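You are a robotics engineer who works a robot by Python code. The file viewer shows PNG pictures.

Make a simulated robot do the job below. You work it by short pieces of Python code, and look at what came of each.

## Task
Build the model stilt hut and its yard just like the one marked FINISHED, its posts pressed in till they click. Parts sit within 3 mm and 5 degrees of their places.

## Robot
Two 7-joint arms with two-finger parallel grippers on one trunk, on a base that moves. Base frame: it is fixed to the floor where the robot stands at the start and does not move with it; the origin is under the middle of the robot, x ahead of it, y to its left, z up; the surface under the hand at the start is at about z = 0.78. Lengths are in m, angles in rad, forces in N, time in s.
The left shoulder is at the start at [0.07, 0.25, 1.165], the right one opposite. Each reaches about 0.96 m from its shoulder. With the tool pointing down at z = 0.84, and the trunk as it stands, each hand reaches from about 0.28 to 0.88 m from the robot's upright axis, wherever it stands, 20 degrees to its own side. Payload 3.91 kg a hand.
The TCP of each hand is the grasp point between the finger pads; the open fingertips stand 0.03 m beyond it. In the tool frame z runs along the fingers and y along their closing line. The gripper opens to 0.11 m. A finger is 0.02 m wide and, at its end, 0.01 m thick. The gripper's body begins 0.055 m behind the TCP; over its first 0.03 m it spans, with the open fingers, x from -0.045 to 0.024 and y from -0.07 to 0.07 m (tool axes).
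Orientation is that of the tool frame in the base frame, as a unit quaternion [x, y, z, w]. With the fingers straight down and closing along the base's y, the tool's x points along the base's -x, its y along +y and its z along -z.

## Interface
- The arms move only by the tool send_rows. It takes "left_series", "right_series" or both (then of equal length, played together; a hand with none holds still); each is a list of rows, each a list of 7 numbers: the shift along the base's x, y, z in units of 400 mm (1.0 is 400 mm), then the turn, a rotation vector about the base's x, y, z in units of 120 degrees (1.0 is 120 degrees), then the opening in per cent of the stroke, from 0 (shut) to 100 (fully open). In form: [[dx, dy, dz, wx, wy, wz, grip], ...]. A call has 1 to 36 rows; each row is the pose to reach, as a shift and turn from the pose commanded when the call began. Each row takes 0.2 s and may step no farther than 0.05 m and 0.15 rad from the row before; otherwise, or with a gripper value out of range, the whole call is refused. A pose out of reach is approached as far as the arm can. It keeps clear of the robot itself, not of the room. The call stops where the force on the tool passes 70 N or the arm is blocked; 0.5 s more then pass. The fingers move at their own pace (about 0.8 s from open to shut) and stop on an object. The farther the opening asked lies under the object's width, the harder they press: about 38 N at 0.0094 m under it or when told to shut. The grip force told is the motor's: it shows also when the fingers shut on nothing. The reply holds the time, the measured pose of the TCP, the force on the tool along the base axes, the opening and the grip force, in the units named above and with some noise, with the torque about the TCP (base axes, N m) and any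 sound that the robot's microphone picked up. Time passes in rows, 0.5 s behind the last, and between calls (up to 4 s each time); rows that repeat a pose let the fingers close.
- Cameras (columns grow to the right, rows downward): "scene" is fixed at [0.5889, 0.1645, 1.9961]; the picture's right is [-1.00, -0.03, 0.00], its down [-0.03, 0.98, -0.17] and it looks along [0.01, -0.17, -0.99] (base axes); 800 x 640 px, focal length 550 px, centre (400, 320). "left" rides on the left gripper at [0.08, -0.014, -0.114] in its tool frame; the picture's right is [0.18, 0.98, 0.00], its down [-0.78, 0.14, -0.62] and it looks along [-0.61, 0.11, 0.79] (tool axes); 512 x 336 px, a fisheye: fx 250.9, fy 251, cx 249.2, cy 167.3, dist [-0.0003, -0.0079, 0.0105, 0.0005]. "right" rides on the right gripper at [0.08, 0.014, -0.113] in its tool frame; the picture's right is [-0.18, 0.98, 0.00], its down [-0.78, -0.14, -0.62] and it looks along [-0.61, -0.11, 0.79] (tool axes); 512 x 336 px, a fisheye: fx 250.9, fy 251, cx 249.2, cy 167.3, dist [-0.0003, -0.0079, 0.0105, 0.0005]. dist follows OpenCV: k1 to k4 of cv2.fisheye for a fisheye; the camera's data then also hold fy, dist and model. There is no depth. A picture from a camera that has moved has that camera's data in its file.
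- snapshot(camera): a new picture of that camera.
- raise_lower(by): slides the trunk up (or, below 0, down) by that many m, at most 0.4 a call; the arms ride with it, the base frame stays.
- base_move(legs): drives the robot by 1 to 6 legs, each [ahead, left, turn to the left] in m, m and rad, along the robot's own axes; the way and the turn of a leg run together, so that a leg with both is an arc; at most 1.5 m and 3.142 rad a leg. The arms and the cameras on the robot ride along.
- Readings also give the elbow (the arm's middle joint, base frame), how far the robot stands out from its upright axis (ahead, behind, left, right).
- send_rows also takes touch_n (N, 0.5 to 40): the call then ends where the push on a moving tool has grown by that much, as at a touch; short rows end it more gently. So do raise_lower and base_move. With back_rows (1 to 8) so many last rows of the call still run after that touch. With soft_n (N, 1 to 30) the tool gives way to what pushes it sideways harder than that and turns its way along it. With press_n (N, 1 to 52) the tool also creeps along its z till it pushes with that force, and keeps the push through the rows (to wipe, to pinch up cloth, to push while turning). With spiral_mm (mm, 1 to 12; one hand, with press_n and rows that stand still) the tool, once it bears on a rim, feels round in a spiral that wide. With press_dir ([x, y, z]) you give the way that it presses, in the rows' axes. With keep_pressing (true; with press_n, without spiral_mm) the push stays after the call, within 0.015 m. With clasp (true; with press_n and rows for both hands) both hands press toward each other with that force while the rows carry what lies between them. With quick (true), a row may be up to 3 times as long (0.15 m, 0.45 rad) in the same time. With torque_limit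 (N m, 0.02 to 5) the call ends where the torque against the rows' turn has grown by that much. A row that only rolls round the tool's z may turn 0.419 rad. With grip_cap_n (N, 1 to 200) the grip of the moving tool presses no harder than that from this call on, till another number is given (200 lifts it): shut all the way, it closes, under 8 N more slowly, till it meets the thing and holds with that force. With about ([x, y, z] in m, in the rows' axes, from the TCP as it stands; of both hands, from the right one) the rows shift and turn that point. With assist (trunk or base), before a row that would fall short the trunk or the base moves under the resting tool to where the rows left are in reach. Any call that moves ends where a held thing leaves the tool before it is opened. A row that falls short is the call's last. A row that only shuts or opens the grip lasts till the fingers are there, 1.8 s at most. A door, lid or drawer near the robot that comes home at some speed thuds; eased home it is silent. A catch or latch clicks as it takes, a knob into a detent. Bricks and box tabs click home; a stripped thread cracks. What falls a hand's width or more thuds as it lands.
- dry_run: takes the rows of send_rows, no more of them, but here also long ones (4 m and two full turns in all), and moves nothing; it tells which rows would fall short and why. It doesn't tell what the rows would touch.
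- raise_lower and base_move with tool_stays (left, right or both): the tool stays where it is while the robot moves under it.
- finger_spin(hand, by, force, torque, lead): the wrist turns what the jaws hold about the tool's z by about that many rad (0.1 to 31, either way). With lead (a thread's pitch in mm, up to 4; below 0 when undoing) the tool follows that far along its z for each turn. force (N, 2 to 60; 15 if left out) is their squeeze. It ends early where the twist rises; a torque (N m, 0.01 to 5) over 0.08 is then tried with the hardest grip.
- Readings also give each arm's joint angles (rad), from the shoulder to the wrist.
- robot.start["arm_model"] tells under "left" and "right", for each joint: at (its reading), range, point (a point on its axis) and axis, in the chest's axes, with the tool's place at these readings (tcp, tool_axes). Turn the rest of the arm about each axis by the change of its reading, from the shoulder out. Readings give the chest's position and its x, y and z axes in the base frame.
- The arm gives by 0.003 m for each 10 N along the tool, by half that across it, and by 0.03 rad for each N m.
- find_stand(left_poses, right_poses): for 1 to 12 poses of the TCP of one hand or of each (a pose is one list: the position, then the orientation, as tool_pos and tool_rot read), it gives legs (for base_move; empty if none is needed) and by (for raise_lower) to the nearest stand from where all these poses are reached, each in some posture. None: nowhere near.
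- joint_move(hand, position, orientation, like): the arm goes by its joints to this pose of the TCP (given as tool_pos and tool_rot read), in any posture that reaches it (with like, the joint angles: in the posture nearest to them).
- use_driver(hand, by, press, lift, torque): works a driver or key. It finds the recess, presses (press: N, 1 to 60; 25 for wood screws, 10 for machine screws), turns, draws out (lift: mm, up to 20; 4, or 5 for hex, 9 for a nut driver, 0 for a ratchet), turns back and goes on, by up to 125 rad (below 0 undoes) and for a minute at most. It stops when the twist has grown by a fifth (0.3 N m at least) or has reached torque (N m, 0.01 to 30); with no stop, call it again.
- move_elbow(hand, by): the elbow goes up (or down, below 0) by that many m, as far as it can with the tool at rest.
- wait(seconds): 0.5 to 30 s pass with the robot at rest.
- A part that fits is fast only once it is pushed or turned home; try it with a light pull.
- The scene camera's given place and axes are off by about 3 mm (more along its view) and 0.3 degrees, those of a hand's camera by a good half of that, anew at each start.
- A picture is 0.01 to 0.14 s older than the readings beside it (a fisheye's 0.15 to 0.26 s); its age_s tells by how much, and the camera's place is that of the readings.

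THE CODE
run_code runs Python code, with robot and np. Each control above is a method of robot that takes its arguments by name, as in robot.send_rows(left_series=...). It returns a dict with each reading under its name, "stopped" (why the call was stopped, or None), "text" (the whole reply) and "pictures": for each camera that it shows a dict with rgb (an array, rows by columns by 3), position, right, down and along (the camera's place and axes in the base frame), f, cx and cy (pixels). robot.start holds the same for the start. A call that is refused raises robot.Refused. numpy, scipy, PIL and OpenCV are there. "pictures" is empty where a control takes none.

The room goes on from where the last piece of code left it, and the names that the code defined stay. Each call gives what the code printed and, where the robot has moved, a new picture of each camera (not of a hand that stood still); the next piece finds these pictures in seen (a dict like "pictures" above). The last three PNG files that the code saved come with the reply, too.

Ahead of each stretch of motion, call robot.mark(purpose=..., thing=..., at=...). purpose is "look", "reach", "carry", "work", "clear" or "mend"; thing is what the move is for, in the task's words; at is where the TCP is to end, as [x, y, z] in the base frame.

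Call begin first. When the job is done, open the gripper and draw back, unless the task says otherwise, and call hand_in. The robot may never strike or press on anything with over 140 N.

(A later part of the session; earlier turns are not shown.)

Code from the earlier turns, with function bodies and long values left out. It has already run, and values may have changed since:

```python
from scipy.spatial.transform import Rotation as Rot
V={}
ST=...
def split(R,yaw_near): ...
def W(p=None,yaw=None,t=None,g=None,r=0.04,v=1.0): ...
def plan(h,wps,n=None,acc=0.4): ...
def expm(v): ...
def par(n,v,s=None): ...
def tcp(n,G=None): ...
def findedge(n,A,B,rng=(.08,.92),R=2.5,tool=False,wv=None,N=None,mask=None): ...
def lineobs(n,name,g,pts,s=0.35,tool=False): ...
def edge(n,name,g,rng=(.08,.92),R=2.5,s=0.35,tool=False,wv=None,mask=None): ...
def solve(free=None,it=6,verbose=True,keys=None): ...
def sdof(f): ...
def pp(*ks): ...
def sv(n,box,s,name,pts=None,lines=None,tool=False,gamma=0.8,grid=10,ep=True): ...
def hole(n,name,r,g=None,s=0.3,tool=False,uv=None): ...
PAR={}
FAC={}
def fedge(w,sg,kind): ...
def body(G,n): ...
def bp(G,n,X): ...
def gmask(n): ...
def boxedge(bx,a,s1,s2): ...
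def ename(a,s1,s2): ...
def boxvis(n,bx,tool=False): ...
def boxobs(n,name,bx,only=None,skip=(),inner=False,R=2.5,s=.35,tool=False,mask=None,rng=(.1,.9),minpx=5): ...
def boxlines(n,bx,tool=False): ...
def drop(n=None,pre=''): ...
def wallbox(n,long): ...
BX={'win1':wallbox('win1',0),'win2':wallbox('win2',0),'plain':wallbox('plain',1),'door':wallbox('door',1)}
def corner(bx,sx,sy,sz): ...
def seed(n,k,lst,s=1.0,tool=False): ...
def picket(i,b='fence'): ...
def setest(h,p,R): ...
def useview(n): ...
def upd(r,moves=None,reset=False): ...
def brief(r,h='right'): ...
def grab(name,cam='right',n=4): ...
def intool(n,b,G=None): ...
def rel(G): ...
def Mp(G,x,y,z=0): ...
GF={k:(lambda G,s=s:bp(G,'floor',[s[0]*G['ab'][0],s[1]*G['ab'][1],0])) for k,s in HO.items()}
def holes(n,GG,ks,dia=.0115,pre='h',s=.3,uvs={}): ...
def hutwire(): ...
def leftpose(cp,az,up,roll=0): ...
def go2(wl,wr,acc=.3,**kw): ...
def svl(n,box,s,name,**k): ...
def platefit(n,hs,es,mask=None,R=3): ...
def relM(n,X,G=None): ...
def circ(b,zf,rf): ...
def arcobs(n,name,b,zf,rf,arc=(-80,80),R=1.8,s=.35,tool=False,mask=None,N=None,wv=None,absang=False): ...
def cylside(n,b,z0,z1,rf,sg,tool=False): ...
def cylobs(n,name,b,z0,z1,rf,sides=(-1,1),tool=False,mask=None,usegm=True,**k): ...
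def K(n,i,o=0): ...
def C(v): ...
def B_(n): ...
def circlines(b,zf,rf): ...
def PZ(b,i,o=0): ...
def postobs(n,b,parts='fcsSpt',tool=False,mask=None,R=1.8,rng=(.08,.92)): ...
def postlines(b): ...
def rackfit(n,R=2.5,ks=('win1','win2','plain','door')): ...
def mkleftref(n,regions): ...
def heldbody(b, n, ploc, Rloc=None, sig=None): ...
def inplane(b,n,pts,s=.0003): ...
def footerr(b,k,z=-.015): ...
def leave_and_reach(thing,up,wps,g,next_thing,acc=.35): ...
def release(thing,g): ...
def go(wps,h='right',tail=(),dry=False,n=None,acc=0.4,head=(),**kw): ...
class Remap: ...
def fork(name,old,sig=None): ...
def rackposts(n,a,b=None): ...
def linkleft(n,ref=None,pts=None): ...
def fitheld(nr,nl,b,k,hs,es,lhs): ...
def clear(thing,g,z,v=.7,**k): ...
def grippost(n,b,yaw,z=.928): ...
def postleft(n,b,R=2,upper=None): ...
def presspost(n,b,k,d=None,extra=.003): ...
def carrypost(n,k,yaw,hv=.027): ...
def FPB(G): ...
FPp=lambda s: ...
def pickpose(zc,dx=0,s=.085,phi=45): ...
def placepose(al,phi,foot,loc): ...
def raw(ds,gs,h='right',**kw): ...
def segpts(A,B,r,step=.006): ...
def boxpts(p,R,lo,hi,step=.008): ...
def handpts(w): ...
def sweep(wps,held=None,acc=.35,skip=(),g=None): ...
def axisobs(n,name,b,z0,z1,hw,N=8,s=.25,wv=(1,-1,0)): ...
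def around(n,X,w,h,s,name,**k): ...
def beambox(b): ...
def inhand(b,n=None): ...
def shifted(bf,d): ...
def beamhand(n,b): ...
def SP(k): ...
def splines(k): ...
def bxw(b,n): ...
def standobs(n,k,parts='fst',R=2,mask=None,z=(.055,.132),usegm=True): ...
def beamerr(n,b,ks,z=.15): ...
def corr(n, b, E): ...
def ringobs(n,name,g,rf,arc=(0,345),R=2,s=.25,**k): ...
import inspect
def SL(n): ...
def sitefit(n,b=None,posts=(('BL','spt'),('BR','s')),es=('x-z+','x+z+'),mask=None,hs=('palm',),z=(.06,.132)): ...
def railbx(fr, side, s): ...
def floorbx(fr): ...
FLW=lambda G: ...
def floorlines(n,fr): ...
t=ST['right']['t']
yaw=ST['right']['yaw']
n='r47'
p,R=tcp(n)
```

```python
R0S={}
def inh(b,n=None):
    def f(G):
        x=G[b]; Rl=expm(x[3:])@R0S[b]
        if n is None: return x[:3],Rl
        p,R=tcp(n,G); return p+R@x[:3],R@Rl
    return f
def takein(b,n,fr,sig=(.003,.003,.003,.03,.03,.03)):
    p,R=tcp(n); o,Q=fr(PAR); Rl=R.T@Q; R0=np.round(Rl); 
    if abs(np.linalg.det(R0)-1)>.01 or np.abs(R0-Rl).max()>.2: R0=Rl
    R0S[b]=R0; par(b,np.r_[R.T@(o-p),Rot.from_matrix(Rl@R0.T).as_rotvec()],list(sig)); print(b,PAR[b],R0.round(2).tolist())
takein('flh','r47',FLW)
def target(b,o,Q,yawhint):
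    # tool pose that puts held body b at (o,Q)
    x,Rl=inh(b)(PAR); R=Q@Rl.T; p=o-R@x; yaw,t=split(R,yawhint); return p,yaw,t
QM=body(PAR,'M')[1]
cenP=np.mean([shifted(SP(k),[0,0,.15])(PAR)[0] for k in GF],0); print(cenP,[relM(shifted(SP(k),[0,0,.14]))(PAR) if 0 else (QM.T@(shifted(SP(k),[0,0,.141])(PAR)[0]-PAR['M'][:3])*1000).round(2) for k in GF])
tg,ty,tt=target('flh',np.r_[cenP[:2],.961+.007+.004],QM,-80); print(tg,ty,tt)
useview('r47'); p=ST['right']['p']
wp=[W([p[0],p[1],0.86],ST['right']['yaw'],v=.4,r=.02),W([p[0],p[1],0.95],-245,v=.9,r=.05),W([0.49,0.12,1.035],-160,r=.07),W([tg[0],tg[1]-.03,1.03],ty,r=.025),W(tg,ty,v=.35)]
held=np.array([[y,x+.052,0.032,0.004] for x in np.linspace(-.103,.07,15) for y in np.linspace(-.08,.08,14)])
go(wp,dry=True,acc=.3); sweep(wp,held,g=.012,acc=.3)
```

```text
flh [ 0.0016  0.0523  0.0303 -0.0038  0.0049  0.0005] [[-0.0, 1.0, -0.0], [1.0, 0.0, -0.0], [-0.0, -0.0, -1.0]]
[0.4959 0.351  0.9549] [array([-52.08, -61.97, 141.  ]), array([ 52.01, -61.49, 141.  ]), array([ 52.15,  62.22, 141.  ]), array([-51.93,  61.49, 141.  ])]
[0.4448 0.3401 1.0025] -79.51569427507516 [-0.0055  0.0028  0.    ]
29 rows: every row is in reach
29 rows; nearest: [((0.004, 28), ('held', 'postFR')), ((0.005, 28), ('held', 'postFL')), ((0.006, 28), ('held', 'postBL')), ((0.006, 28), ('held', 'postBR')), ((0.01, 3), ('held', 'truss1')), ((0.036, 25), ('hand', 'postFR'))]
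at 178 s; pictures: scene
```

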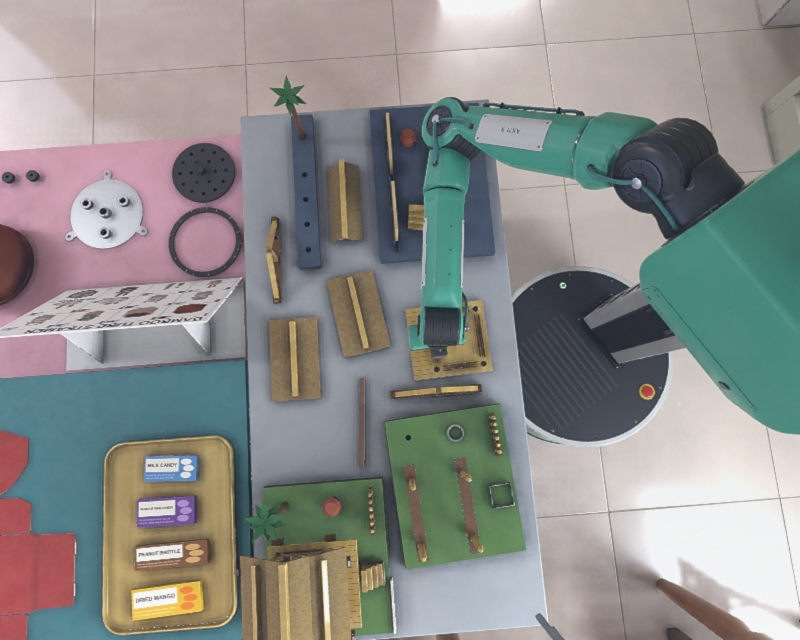

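```python
wp=[W([p[0],p[1],0.84],ST['right']['yaw'],v=.35,r=.005),W([p[0],p[1],0.925],ST['right']['yaw'],v=.8,r=.02),W([0.50,0.09,1.035],-170,r=.06),W([tg[0],tg[1]-.03,1.03],ty,r=.025),W(tg,ty,v=.3)]
go(wp,dry=True,acc=.3); sweep(wp,held,g=.012,acc=.3)
robot.mark(purpose='carry',thing='floor',at=[float(x) for x in tg])
r=go(wp,acc=.3); grab('r48'); grab('l48','left')
```

```text
31 rows: every row is in reach
31 rows; nearest: [((0.004, 30), ('held', 'postFR')), ((0.005, 30), ('held', 'postFL')), ((0.006, 30), ('held', 'postBL')), ((0.006, 30), ('held', 'postBR')), ((0.011, 0), ('held', 'truss1')), ((0.037, 27), ('hand', 'postFR'))]
grip [0, 0, 0, 0, 0, 0, 0, 0, 0, 0, 0, 0, 0, 0, 0, 0, 0, 0, 0, 0, 0, 0, 0, 0, 0, 0, 0, 0, 0, 0, 0]
t 185.5 stop: None | est [0.4448 0.3401 1.0025] -79.52 read [0.4437 0.34   1.0031] yaw -79.70 tilt [ 0.09 -0.07] 
    F [0.5, 0.1, -1.6] Tq [-0.01, 0.02, 0.01] w 0.0123 gf 38.5 q [1.309, 0.22, -1.422, 1.564, -1.834, 1.651, 0.22] elb [0.5659, -0.0119, 1.1672]
at 186 s; pictures: scene, right
```

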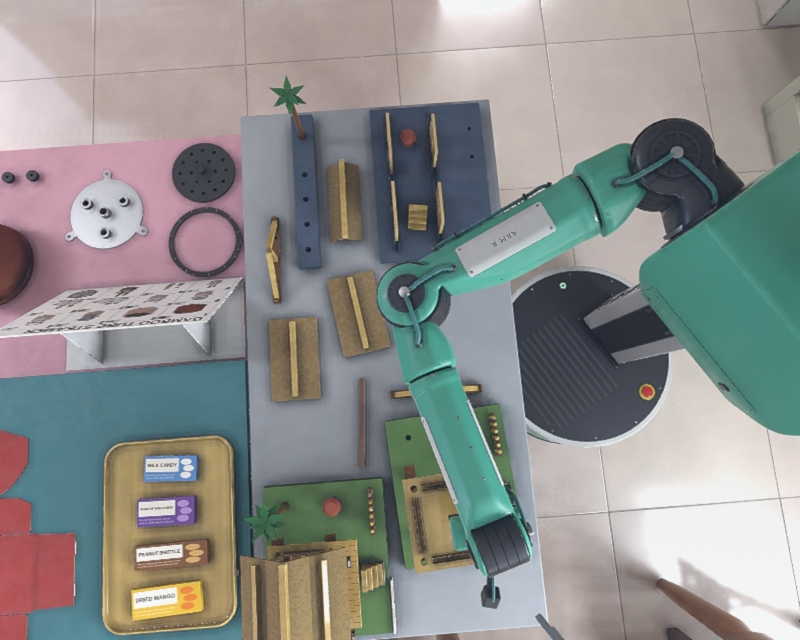

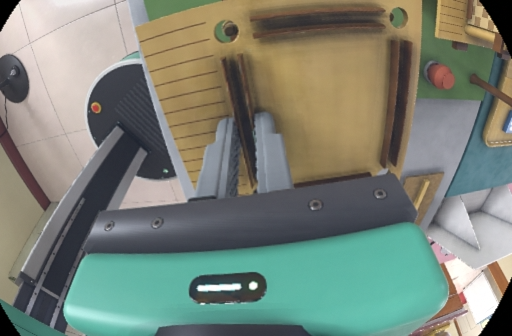

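```python
n='r48'
HX={'FR':(-1,-1),'BR':(1,-1),'BL':(1,1),'FL':(-1,1)}
def fhole(fr,k,z=0): return shifted(fr,lambda G:[HX[k][0]*G['ab'][0],HX[k][1]*G['ab'][1],z])
def floorhand(n,ks=('FL','BL'),rings=True):
    for it in range(2):
        if rings:
            for k in ks: arcobs(n,'flh'+k,fhole(inh('flh'),k),C(0.),K('fhr',0),(0,345),R=2.5,tool=True,N=24,s=.3)
        boxobs(n,'flh',floorbx(inh('flh')),only=['x-z+','x+z+','y+z+'],R=2.5,tool=True,mask=lambda p:p[1]<150,rng=(.03,.97))
        solve(free=['flh','fld'],verbose=it==1)
floorhand('r47'); floorhand(n,rings=False); pp('flh'); pp('fld')
def circ3(n,b,r): return circlines(b,C(0.),C(r))
L=floorlines(n,inh('flh',n))+sum([splines(k) for k in('FL','BL','BR')],[])+[circ3(n,fhole(inh('flh',n),k),.0066) for k in HX]+boxlines(n,BX['plate'])
sv(n,(195,0,255,60),12,'a.png',lines=L); sv(n,(370,0,430,60),12,'b.png',lines=L)
svl('l48',(150,60,330,200),6,'c.png',lines=L)
```

```text
factors 5 rms 0.70 worst []
factors 8 rms 0.72 worst []
  flh [ 0.0016  0.0523  0.0302 -0.0027  0.0083 -0.    ] +- [ 0.13  0.18  0.68 14.42  5.    1.97]
  fld [-0.1039  0.0698  0.08    0.004 ] +- [0.86 0.4  0.25 2.  ]
at 186 s; pictures: a.png, b.png, c.png
```

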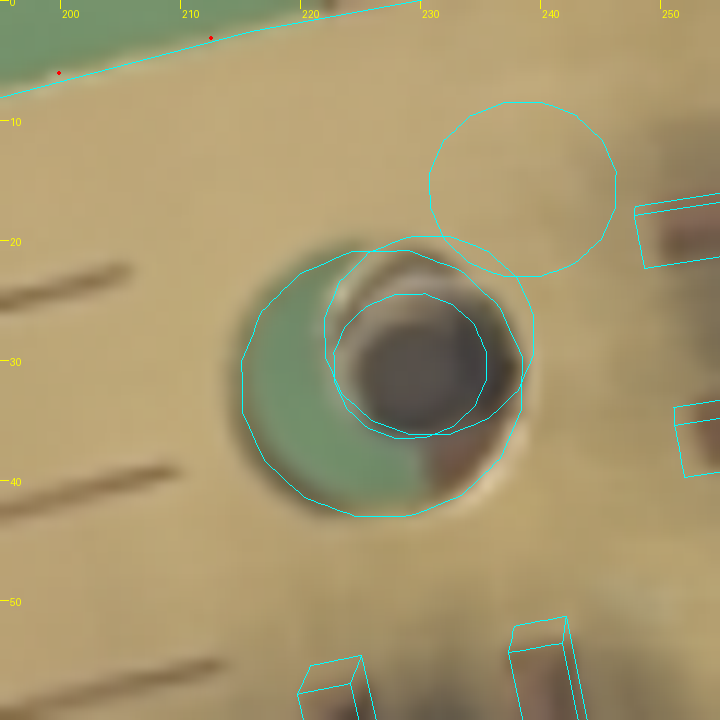

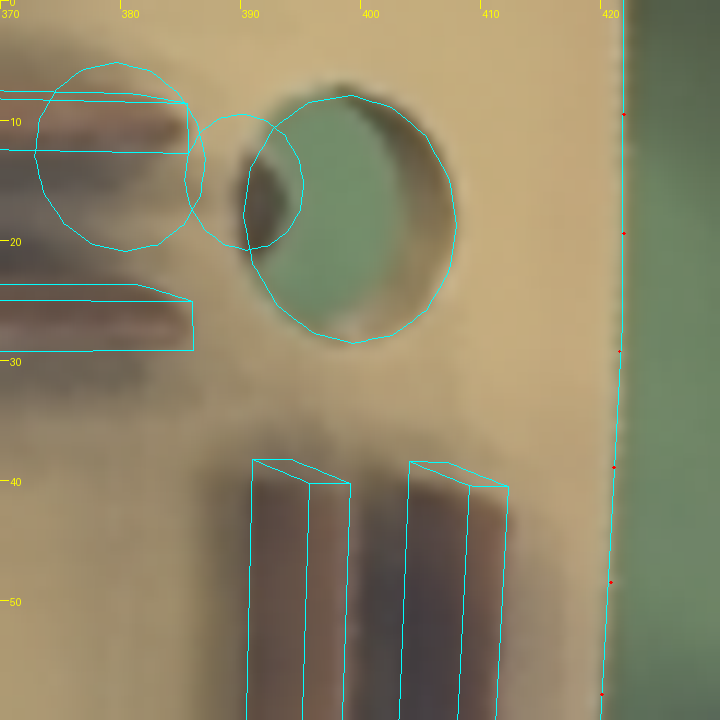

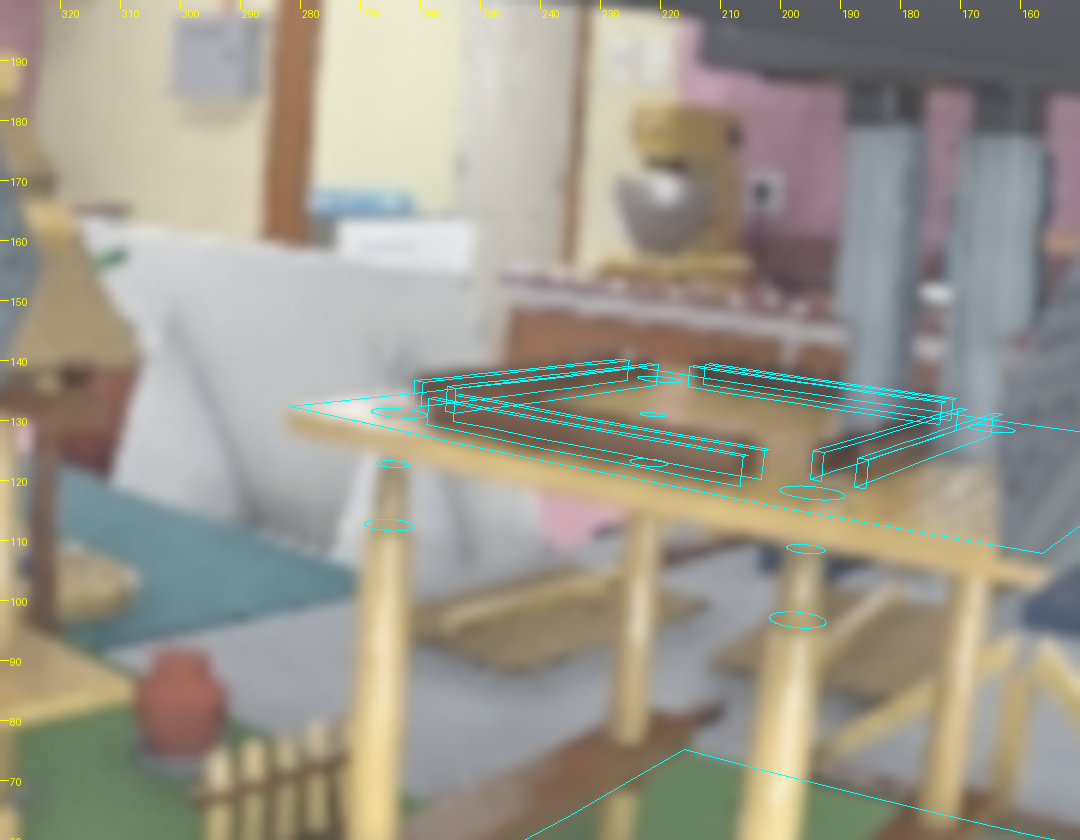

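```python
n='r48'
for it in range(2):
    for k in('FL','BL'): arcobs(n,'flh'+k,fhole(inh('flh'),k),C(0.),K('fhr',0),(0,345),R=1.5,tool=True,N=24,s=.4,mask=(lambda p:p[0]<232 and (p[0]<224 or p[1]>40)) if k=='FL' else (lambda p: p[1]<12 or p[1]>22 or p[0]>403))
    arcobs(n,'TFLc',SP('FL'),K('pd',7),K('pd',6,-.0008),(0,345),R=1.5,s=.5,N=24,mask=lambda p:p[0]<232 or p[1]>33)
    arcobs(n,'TBLc',SP('BL'),K('pd',7),K('pd',6,-.0008),(0,345),R=1.8,s=.6,N=24,mask=lambda p:p[0]>391.5)
    boxobs(n,'plate',BX['plate'],only=['x-z+'],R=2.5,rng=(.03,.97),mask=lambda p:p[1]<12 or (150<p[1]<195))
    solve(free=['T:'+n,'flh'])
def floorerr(n,z):
    out=[]
    for k in HX:
        y,sd=sdof(lambda G:body(G,'M')[1].T@(fhole(inh('flh',n),k,-.004)(G)[0]-shifted(SP(k),[0,0,z])(G)[0])); print(k,'err mm',(y*1000).round(2),(sd*1000).round(2)); out.append(y)
    return np.array(out)
E=floorerr(n,.15); print(tcp(n)[0],ST['right']['p'],split(tcp(n)[1],-80))
L=floorlines(n,inh('flh',n))+sum([splines(k) for k in('FL','BL','BR')],[])+[circ3(n,fhole(inh('flh',n),k),.0066) for k in HX]+boxlines(n,BX['plate'])
sv(n,(195,0,255,60),12,'a.png',lines=L); sv(n,(370,0,430,60),12,'b.png',lines=L)
```

```text
no edge r48 plate:x-z+
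factors 12 rms 0.94 worst [(('r48', 'flhFL'), 1.6)]
no edge r48 plate:x-z+
factors 12 rms 0.86 worst [(('r48', 'flhFL'), 1.5)]
FR err mm [-0.72  0.95 12.55] [0.33 0.22 0.69]
BR err mm [-0.82  0.14 13.52] [0.33 0.27 0.67]
BL err mm [-0.62  0.3  14.91] [0.26 0.27 0.52]
FL err mm [-0.54  1.38 13.94] [0.26 0.22 0.53]
[0.4441 0.3405 1.0027] [0.4448 0.3401 1.0025] (np.float64(-79.73734722775463), array([ 0.0026, -0.002 ,  0.    ]))
at 186 s; pictures: a.png, b.png
```

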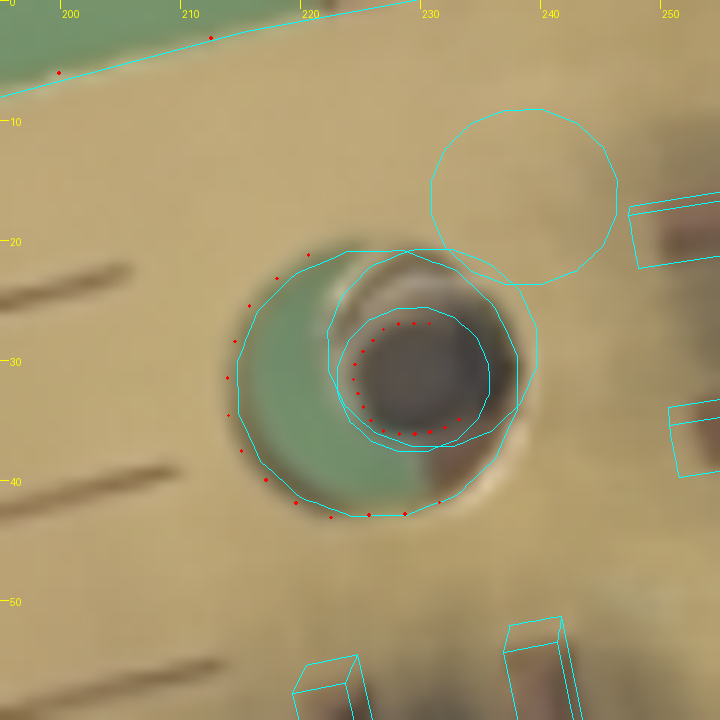

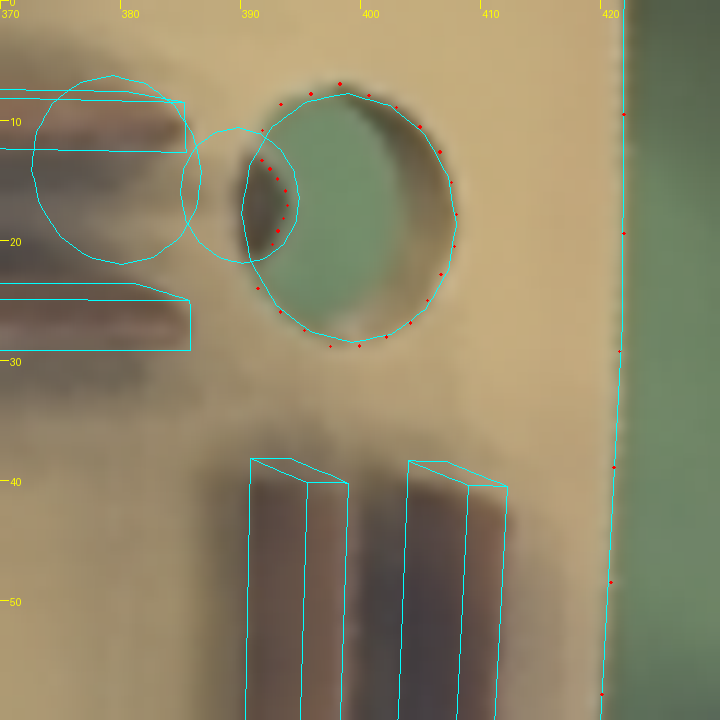

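```python
s=ST['right']; p=s['p'].copy()
r=go([W([p[0],p[1],p[2]-.0185],s['yaw'],t=s['t'],v=.08)],touch_n=2.5); grab('r49'); grab('l49','left'); n='r49'
floorhand(n,rings=False)
L=floorlines(n,inh('flh',n))+sum([splines(k) for k in('FL','BL','BR')],[])+[circ3(n,fhole(inh('flh',n),k),.0066) for k in HX]+boxlines(n,BX['plate'])
sv(n,(195,0,255,60),12,'a.png',lines=L); sv(n,(370,0,430,60),12,'b.png',lines=L)
svl('l49',(150,60,330,200),6,'c.png',lines=L)
```

```text
grip [0, 0, 0, 0, 0, 0]
t 187.2 stop: None | est [0.4448 0.3401 0.984 ] -79.52 read [0.4452 0.3393 0.9846] yaw -79.70 tilt [ 0.09 -0.07] 
    F [-0.1, 0.1, -2.3] Tq [0.01, -0.01, 0.02] w 0.0123 gf 37.9 q [1.286, 0.222, -1.44, 1.555, -1.855, 1.627, 0.213] elb [0.5666, -0.0134, 1.1576]
factors 13 rms 0.83 worst []
at 187 s; pictures: scene, right, a.png, b.png, c.png
```

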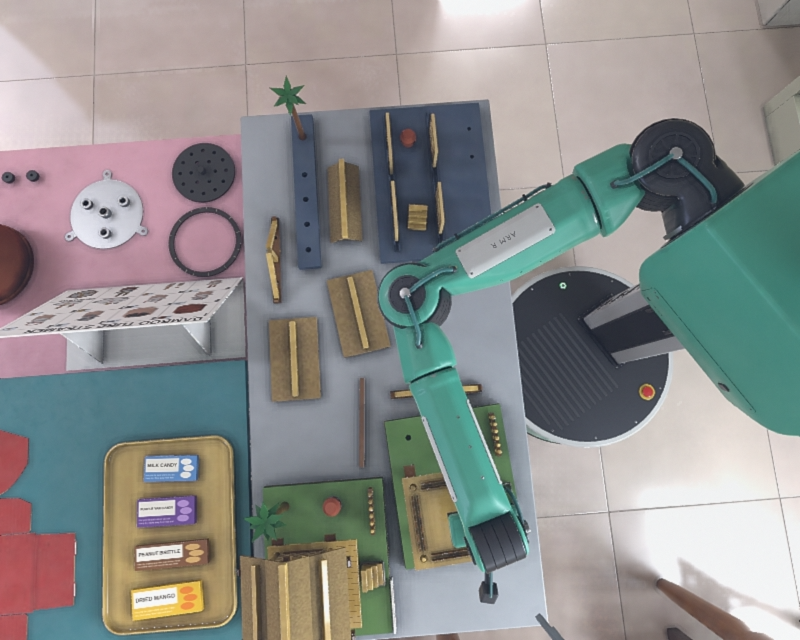

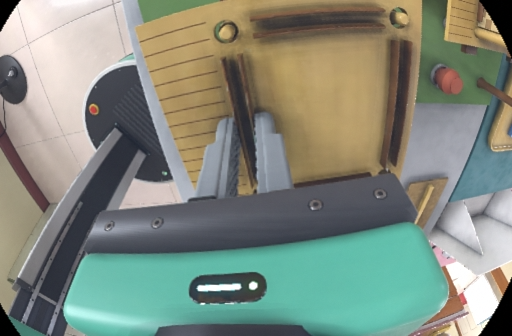

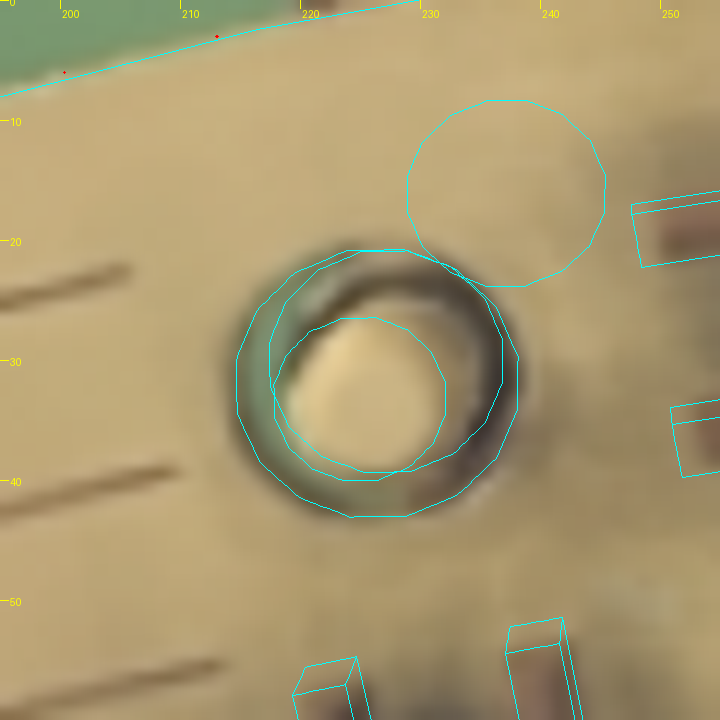

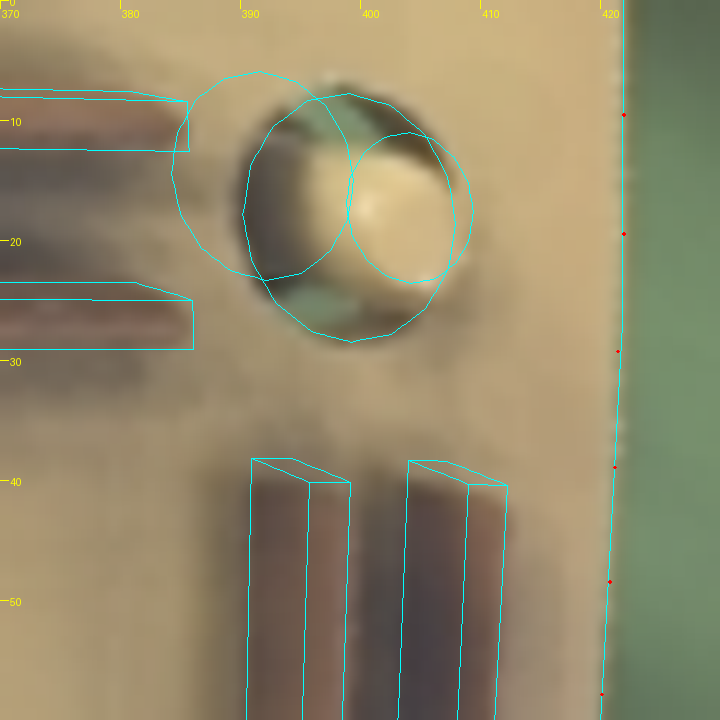

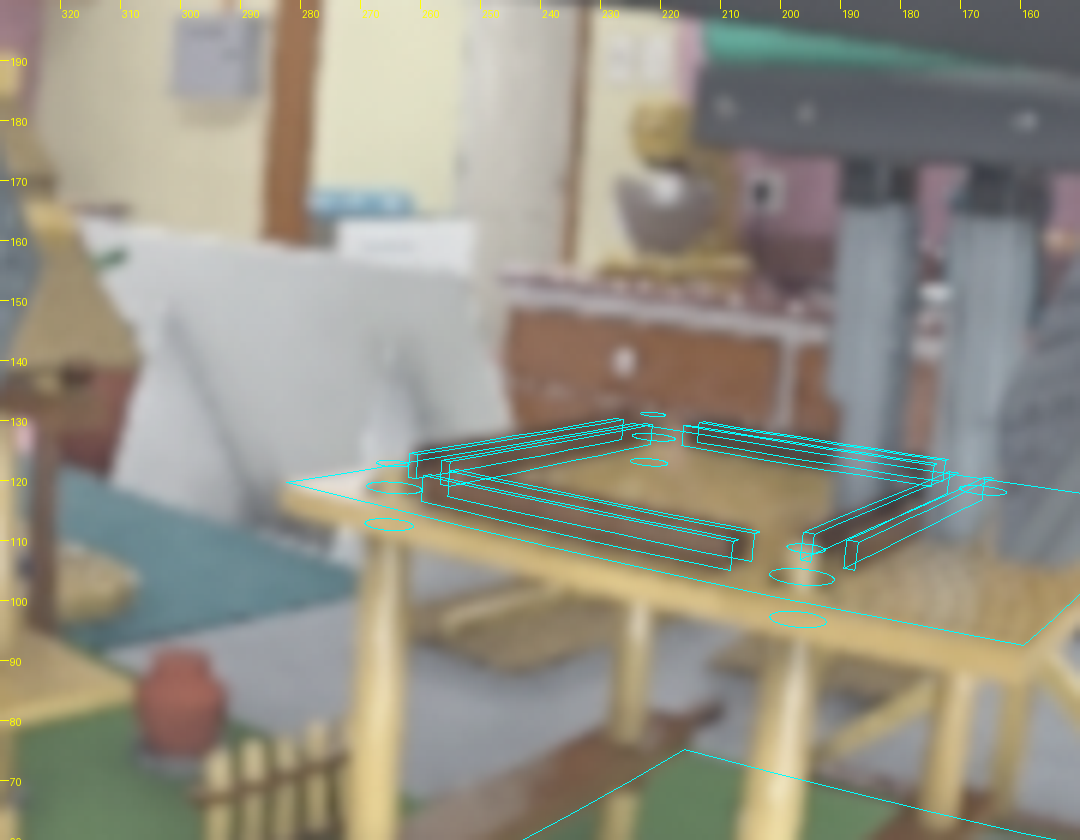

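```python
n='r49'
for it in range(2):
    arcobs(n,'TFLc',SP('FL'),K('pd',7,-.0008),K('pd',6),(0,345),R=1.3,s=.5,N=24,mask=lambda p:(p[0]<222 and p[1]>29) or (p[1]>36.5))
    arcobs(n,'TBLc',SP('BL'),K('pd',7,-.0008),K('pd',6),(0,345),R=1.6,s=.6,N=24,mask=lambda p:401<p[0]<406)
    solve(free=['T:'+n,'flh'])
E=floorerr(n,.1413); print(tcp(n)[0],ST['right']['p'],split(tcp(n)[1],-80))
L=floorlines(n,inh('flh',n))+sum([splines(k) for k in('FL','BL','BR')],[])+[circ3(n,fhole(inh('flh',n),k),.0066) for k in HX]+boxlines(n,BX['plate'])
sv(n,(195,0,255,60),12,'a.png',lines=L); sv(n,(370,0,430,60),12,'b.png',lines=L)
```

```text
factors 15 rms 0.88 worst [(('r49', 'TFLc'), 1.5)]
factors 15 rms 0.93 worst [(('r49', 'TFLc'), 1.7)]
FR err mm [-0.4  -0.36  3.48] [0.34 0.21 0.74]
BR err mm [-0.49 -1.12  3.32] [0.34 0.24 0.73]
BL err mm [-0.28 -0.97  4.42] [0.27 0.24 0.66]
FL err mm [-0.21  0.06  4.58] [0.27 0.21 0.65]
[0.4447 0.3392 0.9838] [0.4448 0.3401 0.984 ] (np.float64(-79.6757299476396), array([ 0.0019, -0.0012,  0.    ]))
at 187 s; pictures: a.png, b.png
```

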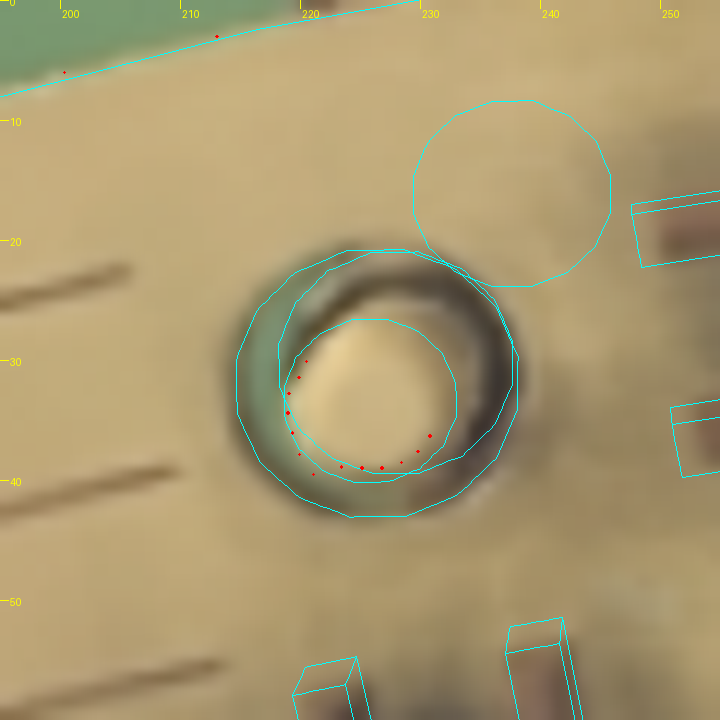

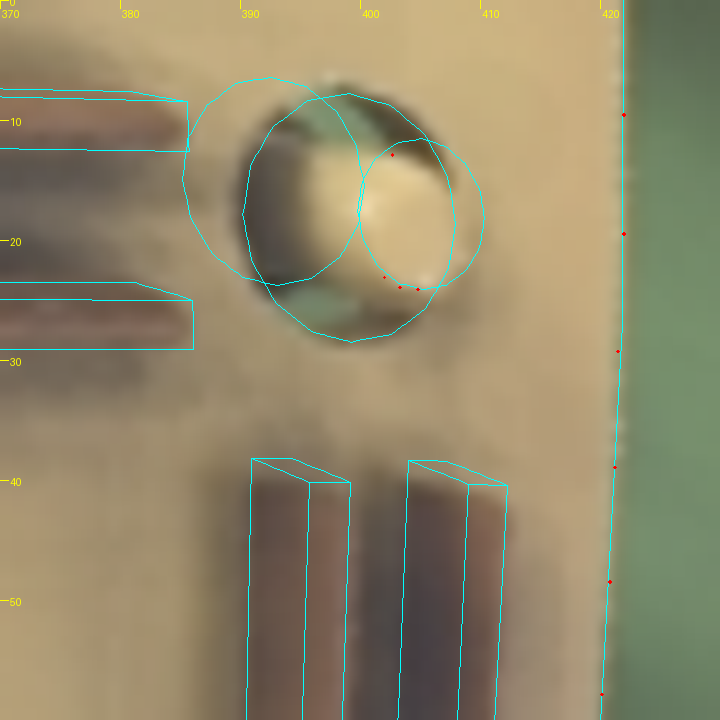

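```python
s=ST['right']; p=s['p'].copy(); q=p+QM@np.array([.0003,.0002,0]); yaw=s['yaw']+.3; t=s['t']
robot.mark(purpose='carry',thing='floor',at=[float(q[0]),float(q[1]),0.889])
wp=[W([q[0],q[1],p[2]-.001],yaw,t=t,v=.03,r=.0003),W([q[0],q[1],0.972],yaw,t=t,v=.04,r=.002),W([q[0],q[1],0.897],yaw,t=t,v=.2,r=.002),W([q[0],q[1],0.886],yaw,t=t,v=.04)]
print(len(plan('right',wp)[0]))
r=go(wp,touch_n=3.5)
```

```text
21
grip [0, 0, 0, 0, 0, 0, 0, 0, 0, 0, 0, 0, 0, 0, 0, 0, 0, 0, 0, 0, 0]
t 192.9 stop: stopped in row 20 (right hand): the force on the tool changed by as much as was asked; the commanded pose now lies on the row's line, as far along as the tool got | est [0.4457 0.341  0.8932] -79.29 read [0.4457 0.341  0.8932] yaw -79.29 tilt [-0.16 -0.02] 
    F [-0.9, 0.2, 0.2] Tq [-0.07, 0.05, -0.03] w 0.0123 gf 38.0 q [1.182, 0.202, -1.52, 1.461, -1.95, 1.501, 0.161] elb [0.5488, -0.0166, 1.1193]
   > stopped in row 20 (right hand): the force on the tool changed by as much as was asked; the commanded pose now lies on the row's line, as far along as the tool got
at 193 s; pictures: scene, right
```

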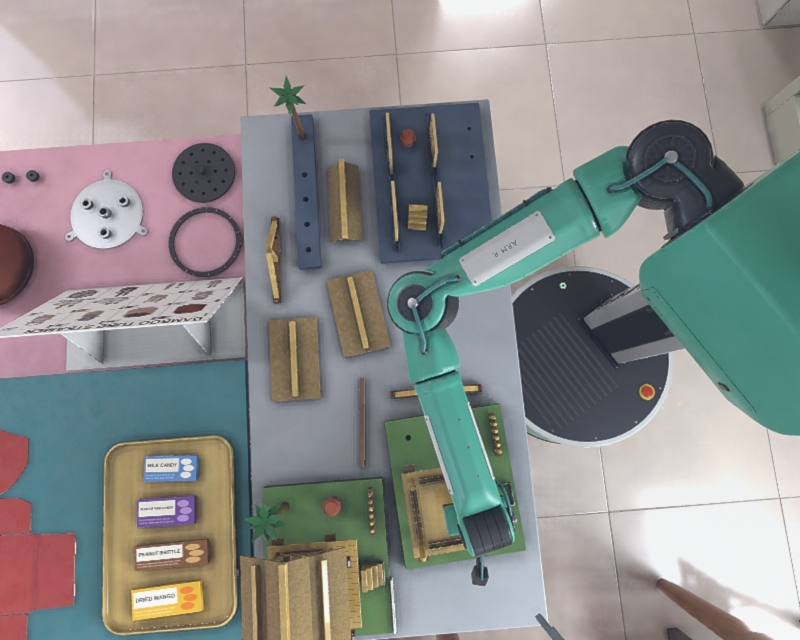

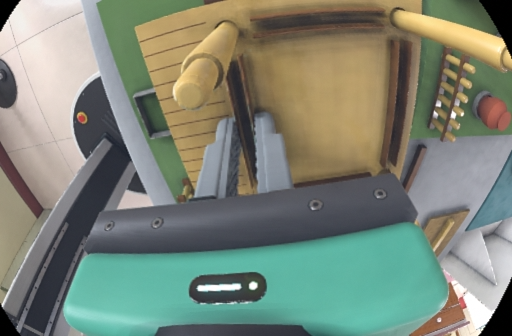

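```python
grab('r50'); grab('l50','left'); n='r50'
floorhand(n,rings=False)
for it in range(2):
    standobs(n,'FL','spt',z=(.07,.132),R=3); standobs(n,'BL','sp',z=(.07,.132),R=3)
    boxobs(n,'plate',BX['plate'],only=['x-z+'],R=3,rng=(.03,.97),mask=lambda p:p[1]<150)
    solve(free=['T:'+n])
print(tcp(n)[0], inh('flh',n)(PAR)[0], QM.T@(inh('flh',n)(PAR)[0]-PAR['M'][:3]))
L=floorlines(n,inh('flh',n))+sum([splines(k) for k in('FL','BL','BR')],[])+boxlines(n,BX['plate'])
sv(n,(90,0,512,200),2.6,'a.png',lines=L)
svl('l50',(140,0,320,140),6,'c.png')
```

```text
factors 16 rms 0.84 worst []
no edge r50 PBL-1
no edge r50 PBL+1
factors 8 rms 2.10 worst [(('r50', 'SBL+1'), 3.4), (('r50', 'SFL-1'), 2.9), (('r50', 'TFL'), 2.8), (('r50', 'PFL-1'), 1.9)]
no edge r50 PBL-1
no edge r50 PBL+1
factors 8 rms 2.26 worst [(('r50', 'SBL-1'), 4.1), (('r50', 'TFL'), 4.1), (('r50', 'SBL+1'), 1.6), (('r50', 'PFL-1'), 1.6)]
[0.4444 0.3394 0.8921] [0.4953 0.3507 0.8624] [-0.0006 -0.0001  0.0575]
at 193 s; pictures: a.png, c.png
```

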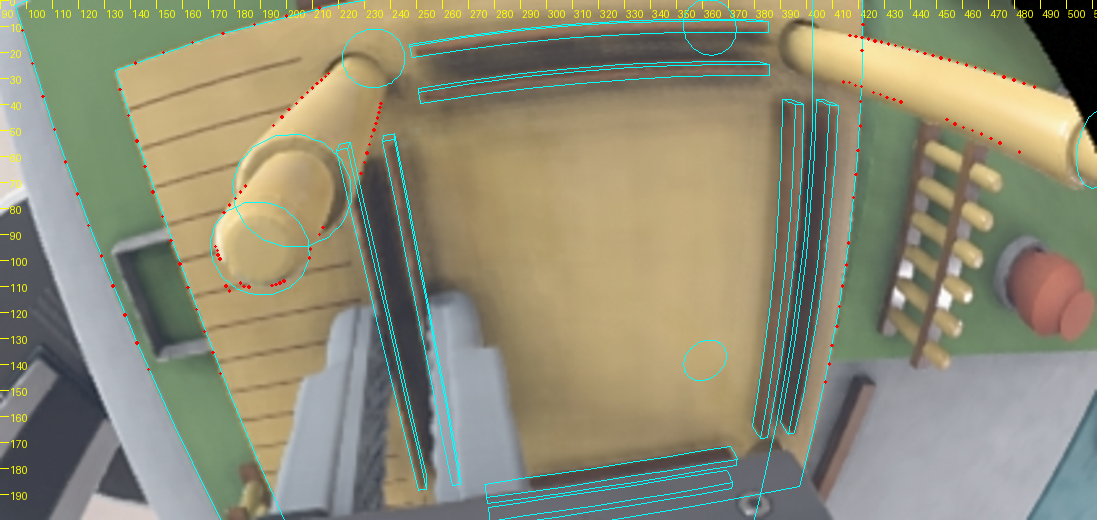

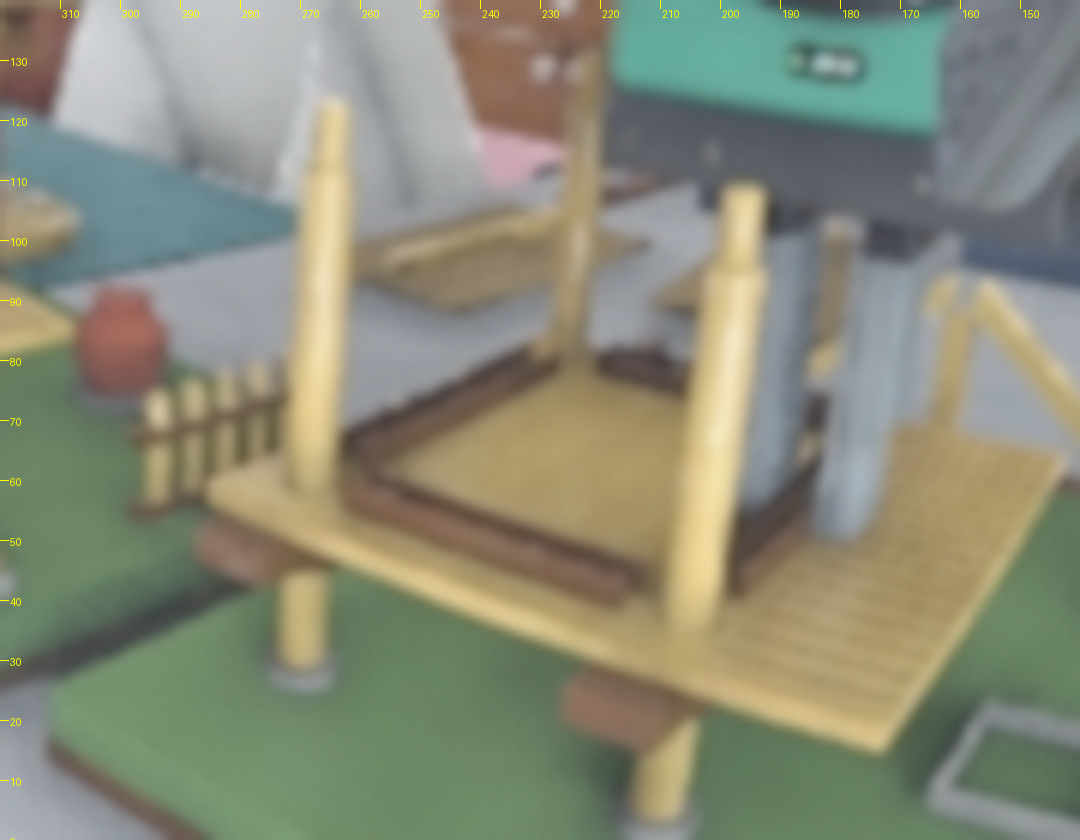

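```python
for k in('SFL-1','SFL+1','PFL-1','PFL+1','TFL','SBL-1','SBL+1'): pass
par('fl2',np.r_[inh('flh','r50')(PAR)[0][:2],0.8612,0,0,PAR['M'][5]],[.0006,.0006,.001,.004,.004,.006])
for k in('wdim','win1','win2','plain','door','rack','rackd'): pp(k)
print({n:(tcp(n)[0].round(3).tolist(),round(float(split(tcp(n)[1],-80)[0]))) for n in V if V[n]['cam']=='right'})
print(sorted({k[0] for k in FAC if any(w in k[1] for w in('win','plain','door'))}))
```

```text
wdim [0.0893 0.109  0.0063 0.078 ] +- [0.18 0.19 0.13 5.  ]
  win1 [ 0.5126 -0.283   0.8783 -0.0019  0.0003  1.6826] +- [0.33 0.31 0.56 7.89 2.7  6.36]
  win2 [ 0.53   -0.4416  0.8783 -0.0022 -0.0004  1.6801] +- [0.31 0.35 0.53 3.79 2.19 2.59]
  plain [ 0.6119 -0.272   0.8785 -0.0005  0.0002  1.6818] +- [0.3  0.3  0.53 7.35 2.54 4.19]
  door [ 0.6293 -0.4306  0.8785  0.0031  0.0011  1.6822] +- [0.32 0.35 0.53 5.25 2.39 2.81]
  rack [ 0.5317 -0.367   0.8    -0.      0.      0.1102] +- [ 49.19 444.5    0.83   0.1    0.1    2.08]
  rackd [0.2604 0.3696] +- [  0.59 894.43]
{'right0': ([0.457, -0.204, 1.067], 0), 'r1': ([0.442, -0.472, 0.905], -83), 'r2': ([0.441, -0.46, 0.852], -84), 'r3': ([0.445, -0.05, 0.963], -118), 'r4': ([0.398, 0.197, 0.963], -80), 'r5': ([0.386, 0.204, 0.882], -80), 'r6': ([0.386, 0.204, 0.857], -79), 'r7': ([0.387, 0.204, 0.856], -79), 'r8': ([0.804, -0.194, 1.001], -60), 'r9': ([0.804, -0.189, 0.928], -60), 'r10': ([0.536, 0.423, 0.964], 20), 'r11': ([0.535, 0.421, 0.934], 20), 'r12': ([0.814, -0.251, 0.998], -60), 'r13': ([0.809, -0.248, 0.928], -60), 'r14': ([0.536, 0.421, 0.958], 20), 'r15': ([0.535, 0.42, 0.947], 20), 'r16': ([0.533, 0.419, 1.004], 20), 'r17': ([0.816, -0.309, 1.0], -60), 'r18': ([0.817, -0.309, 0.928], -60), 'r19': ([0.433, 0.402, 0.959], 25), 'r20': ([0.435, 0.402, 0.947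], 25), 'r21': ([0.434, 0.399, 1.004], 25), 'r22': ([0.824, -0.368, 0.998], -84), 'r23': ([0.823, -0.367, 0.932], -84), 'r24': ([0.559, 0.297, 0.958], 22), 'r25': ([0.557, 0.299, 0.937], 22), 'r26': ([0.556, 0.3, 1.005], 22), 'r27': ([0.653, 0.155, 0.836], -85), 'r28': ([0.644, 0.155, 0.82], -85), 'r29': ([0.642, 0.155, 0.81], -85), 'r30': ([0.435, 0.273, 0.927], 20), 'r31': ([0.438, 0.272, 0.918], 20), 'r33': ([0.405, 0.259, 0.931], 20), 'r34': ([0.433, 0.066, 0.974], 15), 'r35': ([0.921, -0.353, 0.859], -80), 'r36': ([0.924, -0.382, 0.811], -80), 'r37': ([0.546, 0.373, 0.996], -80), 'r38': ([0.546, 0.373, 0.963], -80), 'r39': ([0.546, 0.372, 0.876], -79), 'r40': ([0.547, 0.371, 0.977], -79), 'r41': ([0.473, -0.132, 0.843], 10), 'r42': ([0.474, -0.13, 0.813], 10), 'r43': ([0.443, 0.35, 1.0], -80), 'r44': ([0.444, 0.347, 0.978], -80), 'r45': ([0.444, 0.348, 0.881], -80), 'r46': ([0.517, 0.006, 0.83], 99), 'r47': ([0.517, 0.008, 0.815], 99), 'r48': ([0.444, 0.34, 1.003], -80), 'r49': ([0.445, 0.339, 0.984], -80), 'r50': ([0.444, 0.339, 0.892], -79)}
['r1', 'r12', 'r13', 'r17', 'r18', 'r2', 'r22', 'r23', 'r8', 'r9', 'right0', 'scene0']
at 193 s; pictures: none, as the robot has not moved
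```

```python
def wl(n): return sum([boxlines(n,BX[k]) for k in('win1','win2','plain','door')],[])
sv('r2',(260,0,512,220),4,'a.png',ep=False)
sv('r23',(0,0,220,220),4.5,'b.png',ep=False)
sv('r42',(0,160,140,320),6,'c.png',ep=False,lines=wl('r42'))
```

```text
at 193 s; pictures: a.png, b.png, c.png
```

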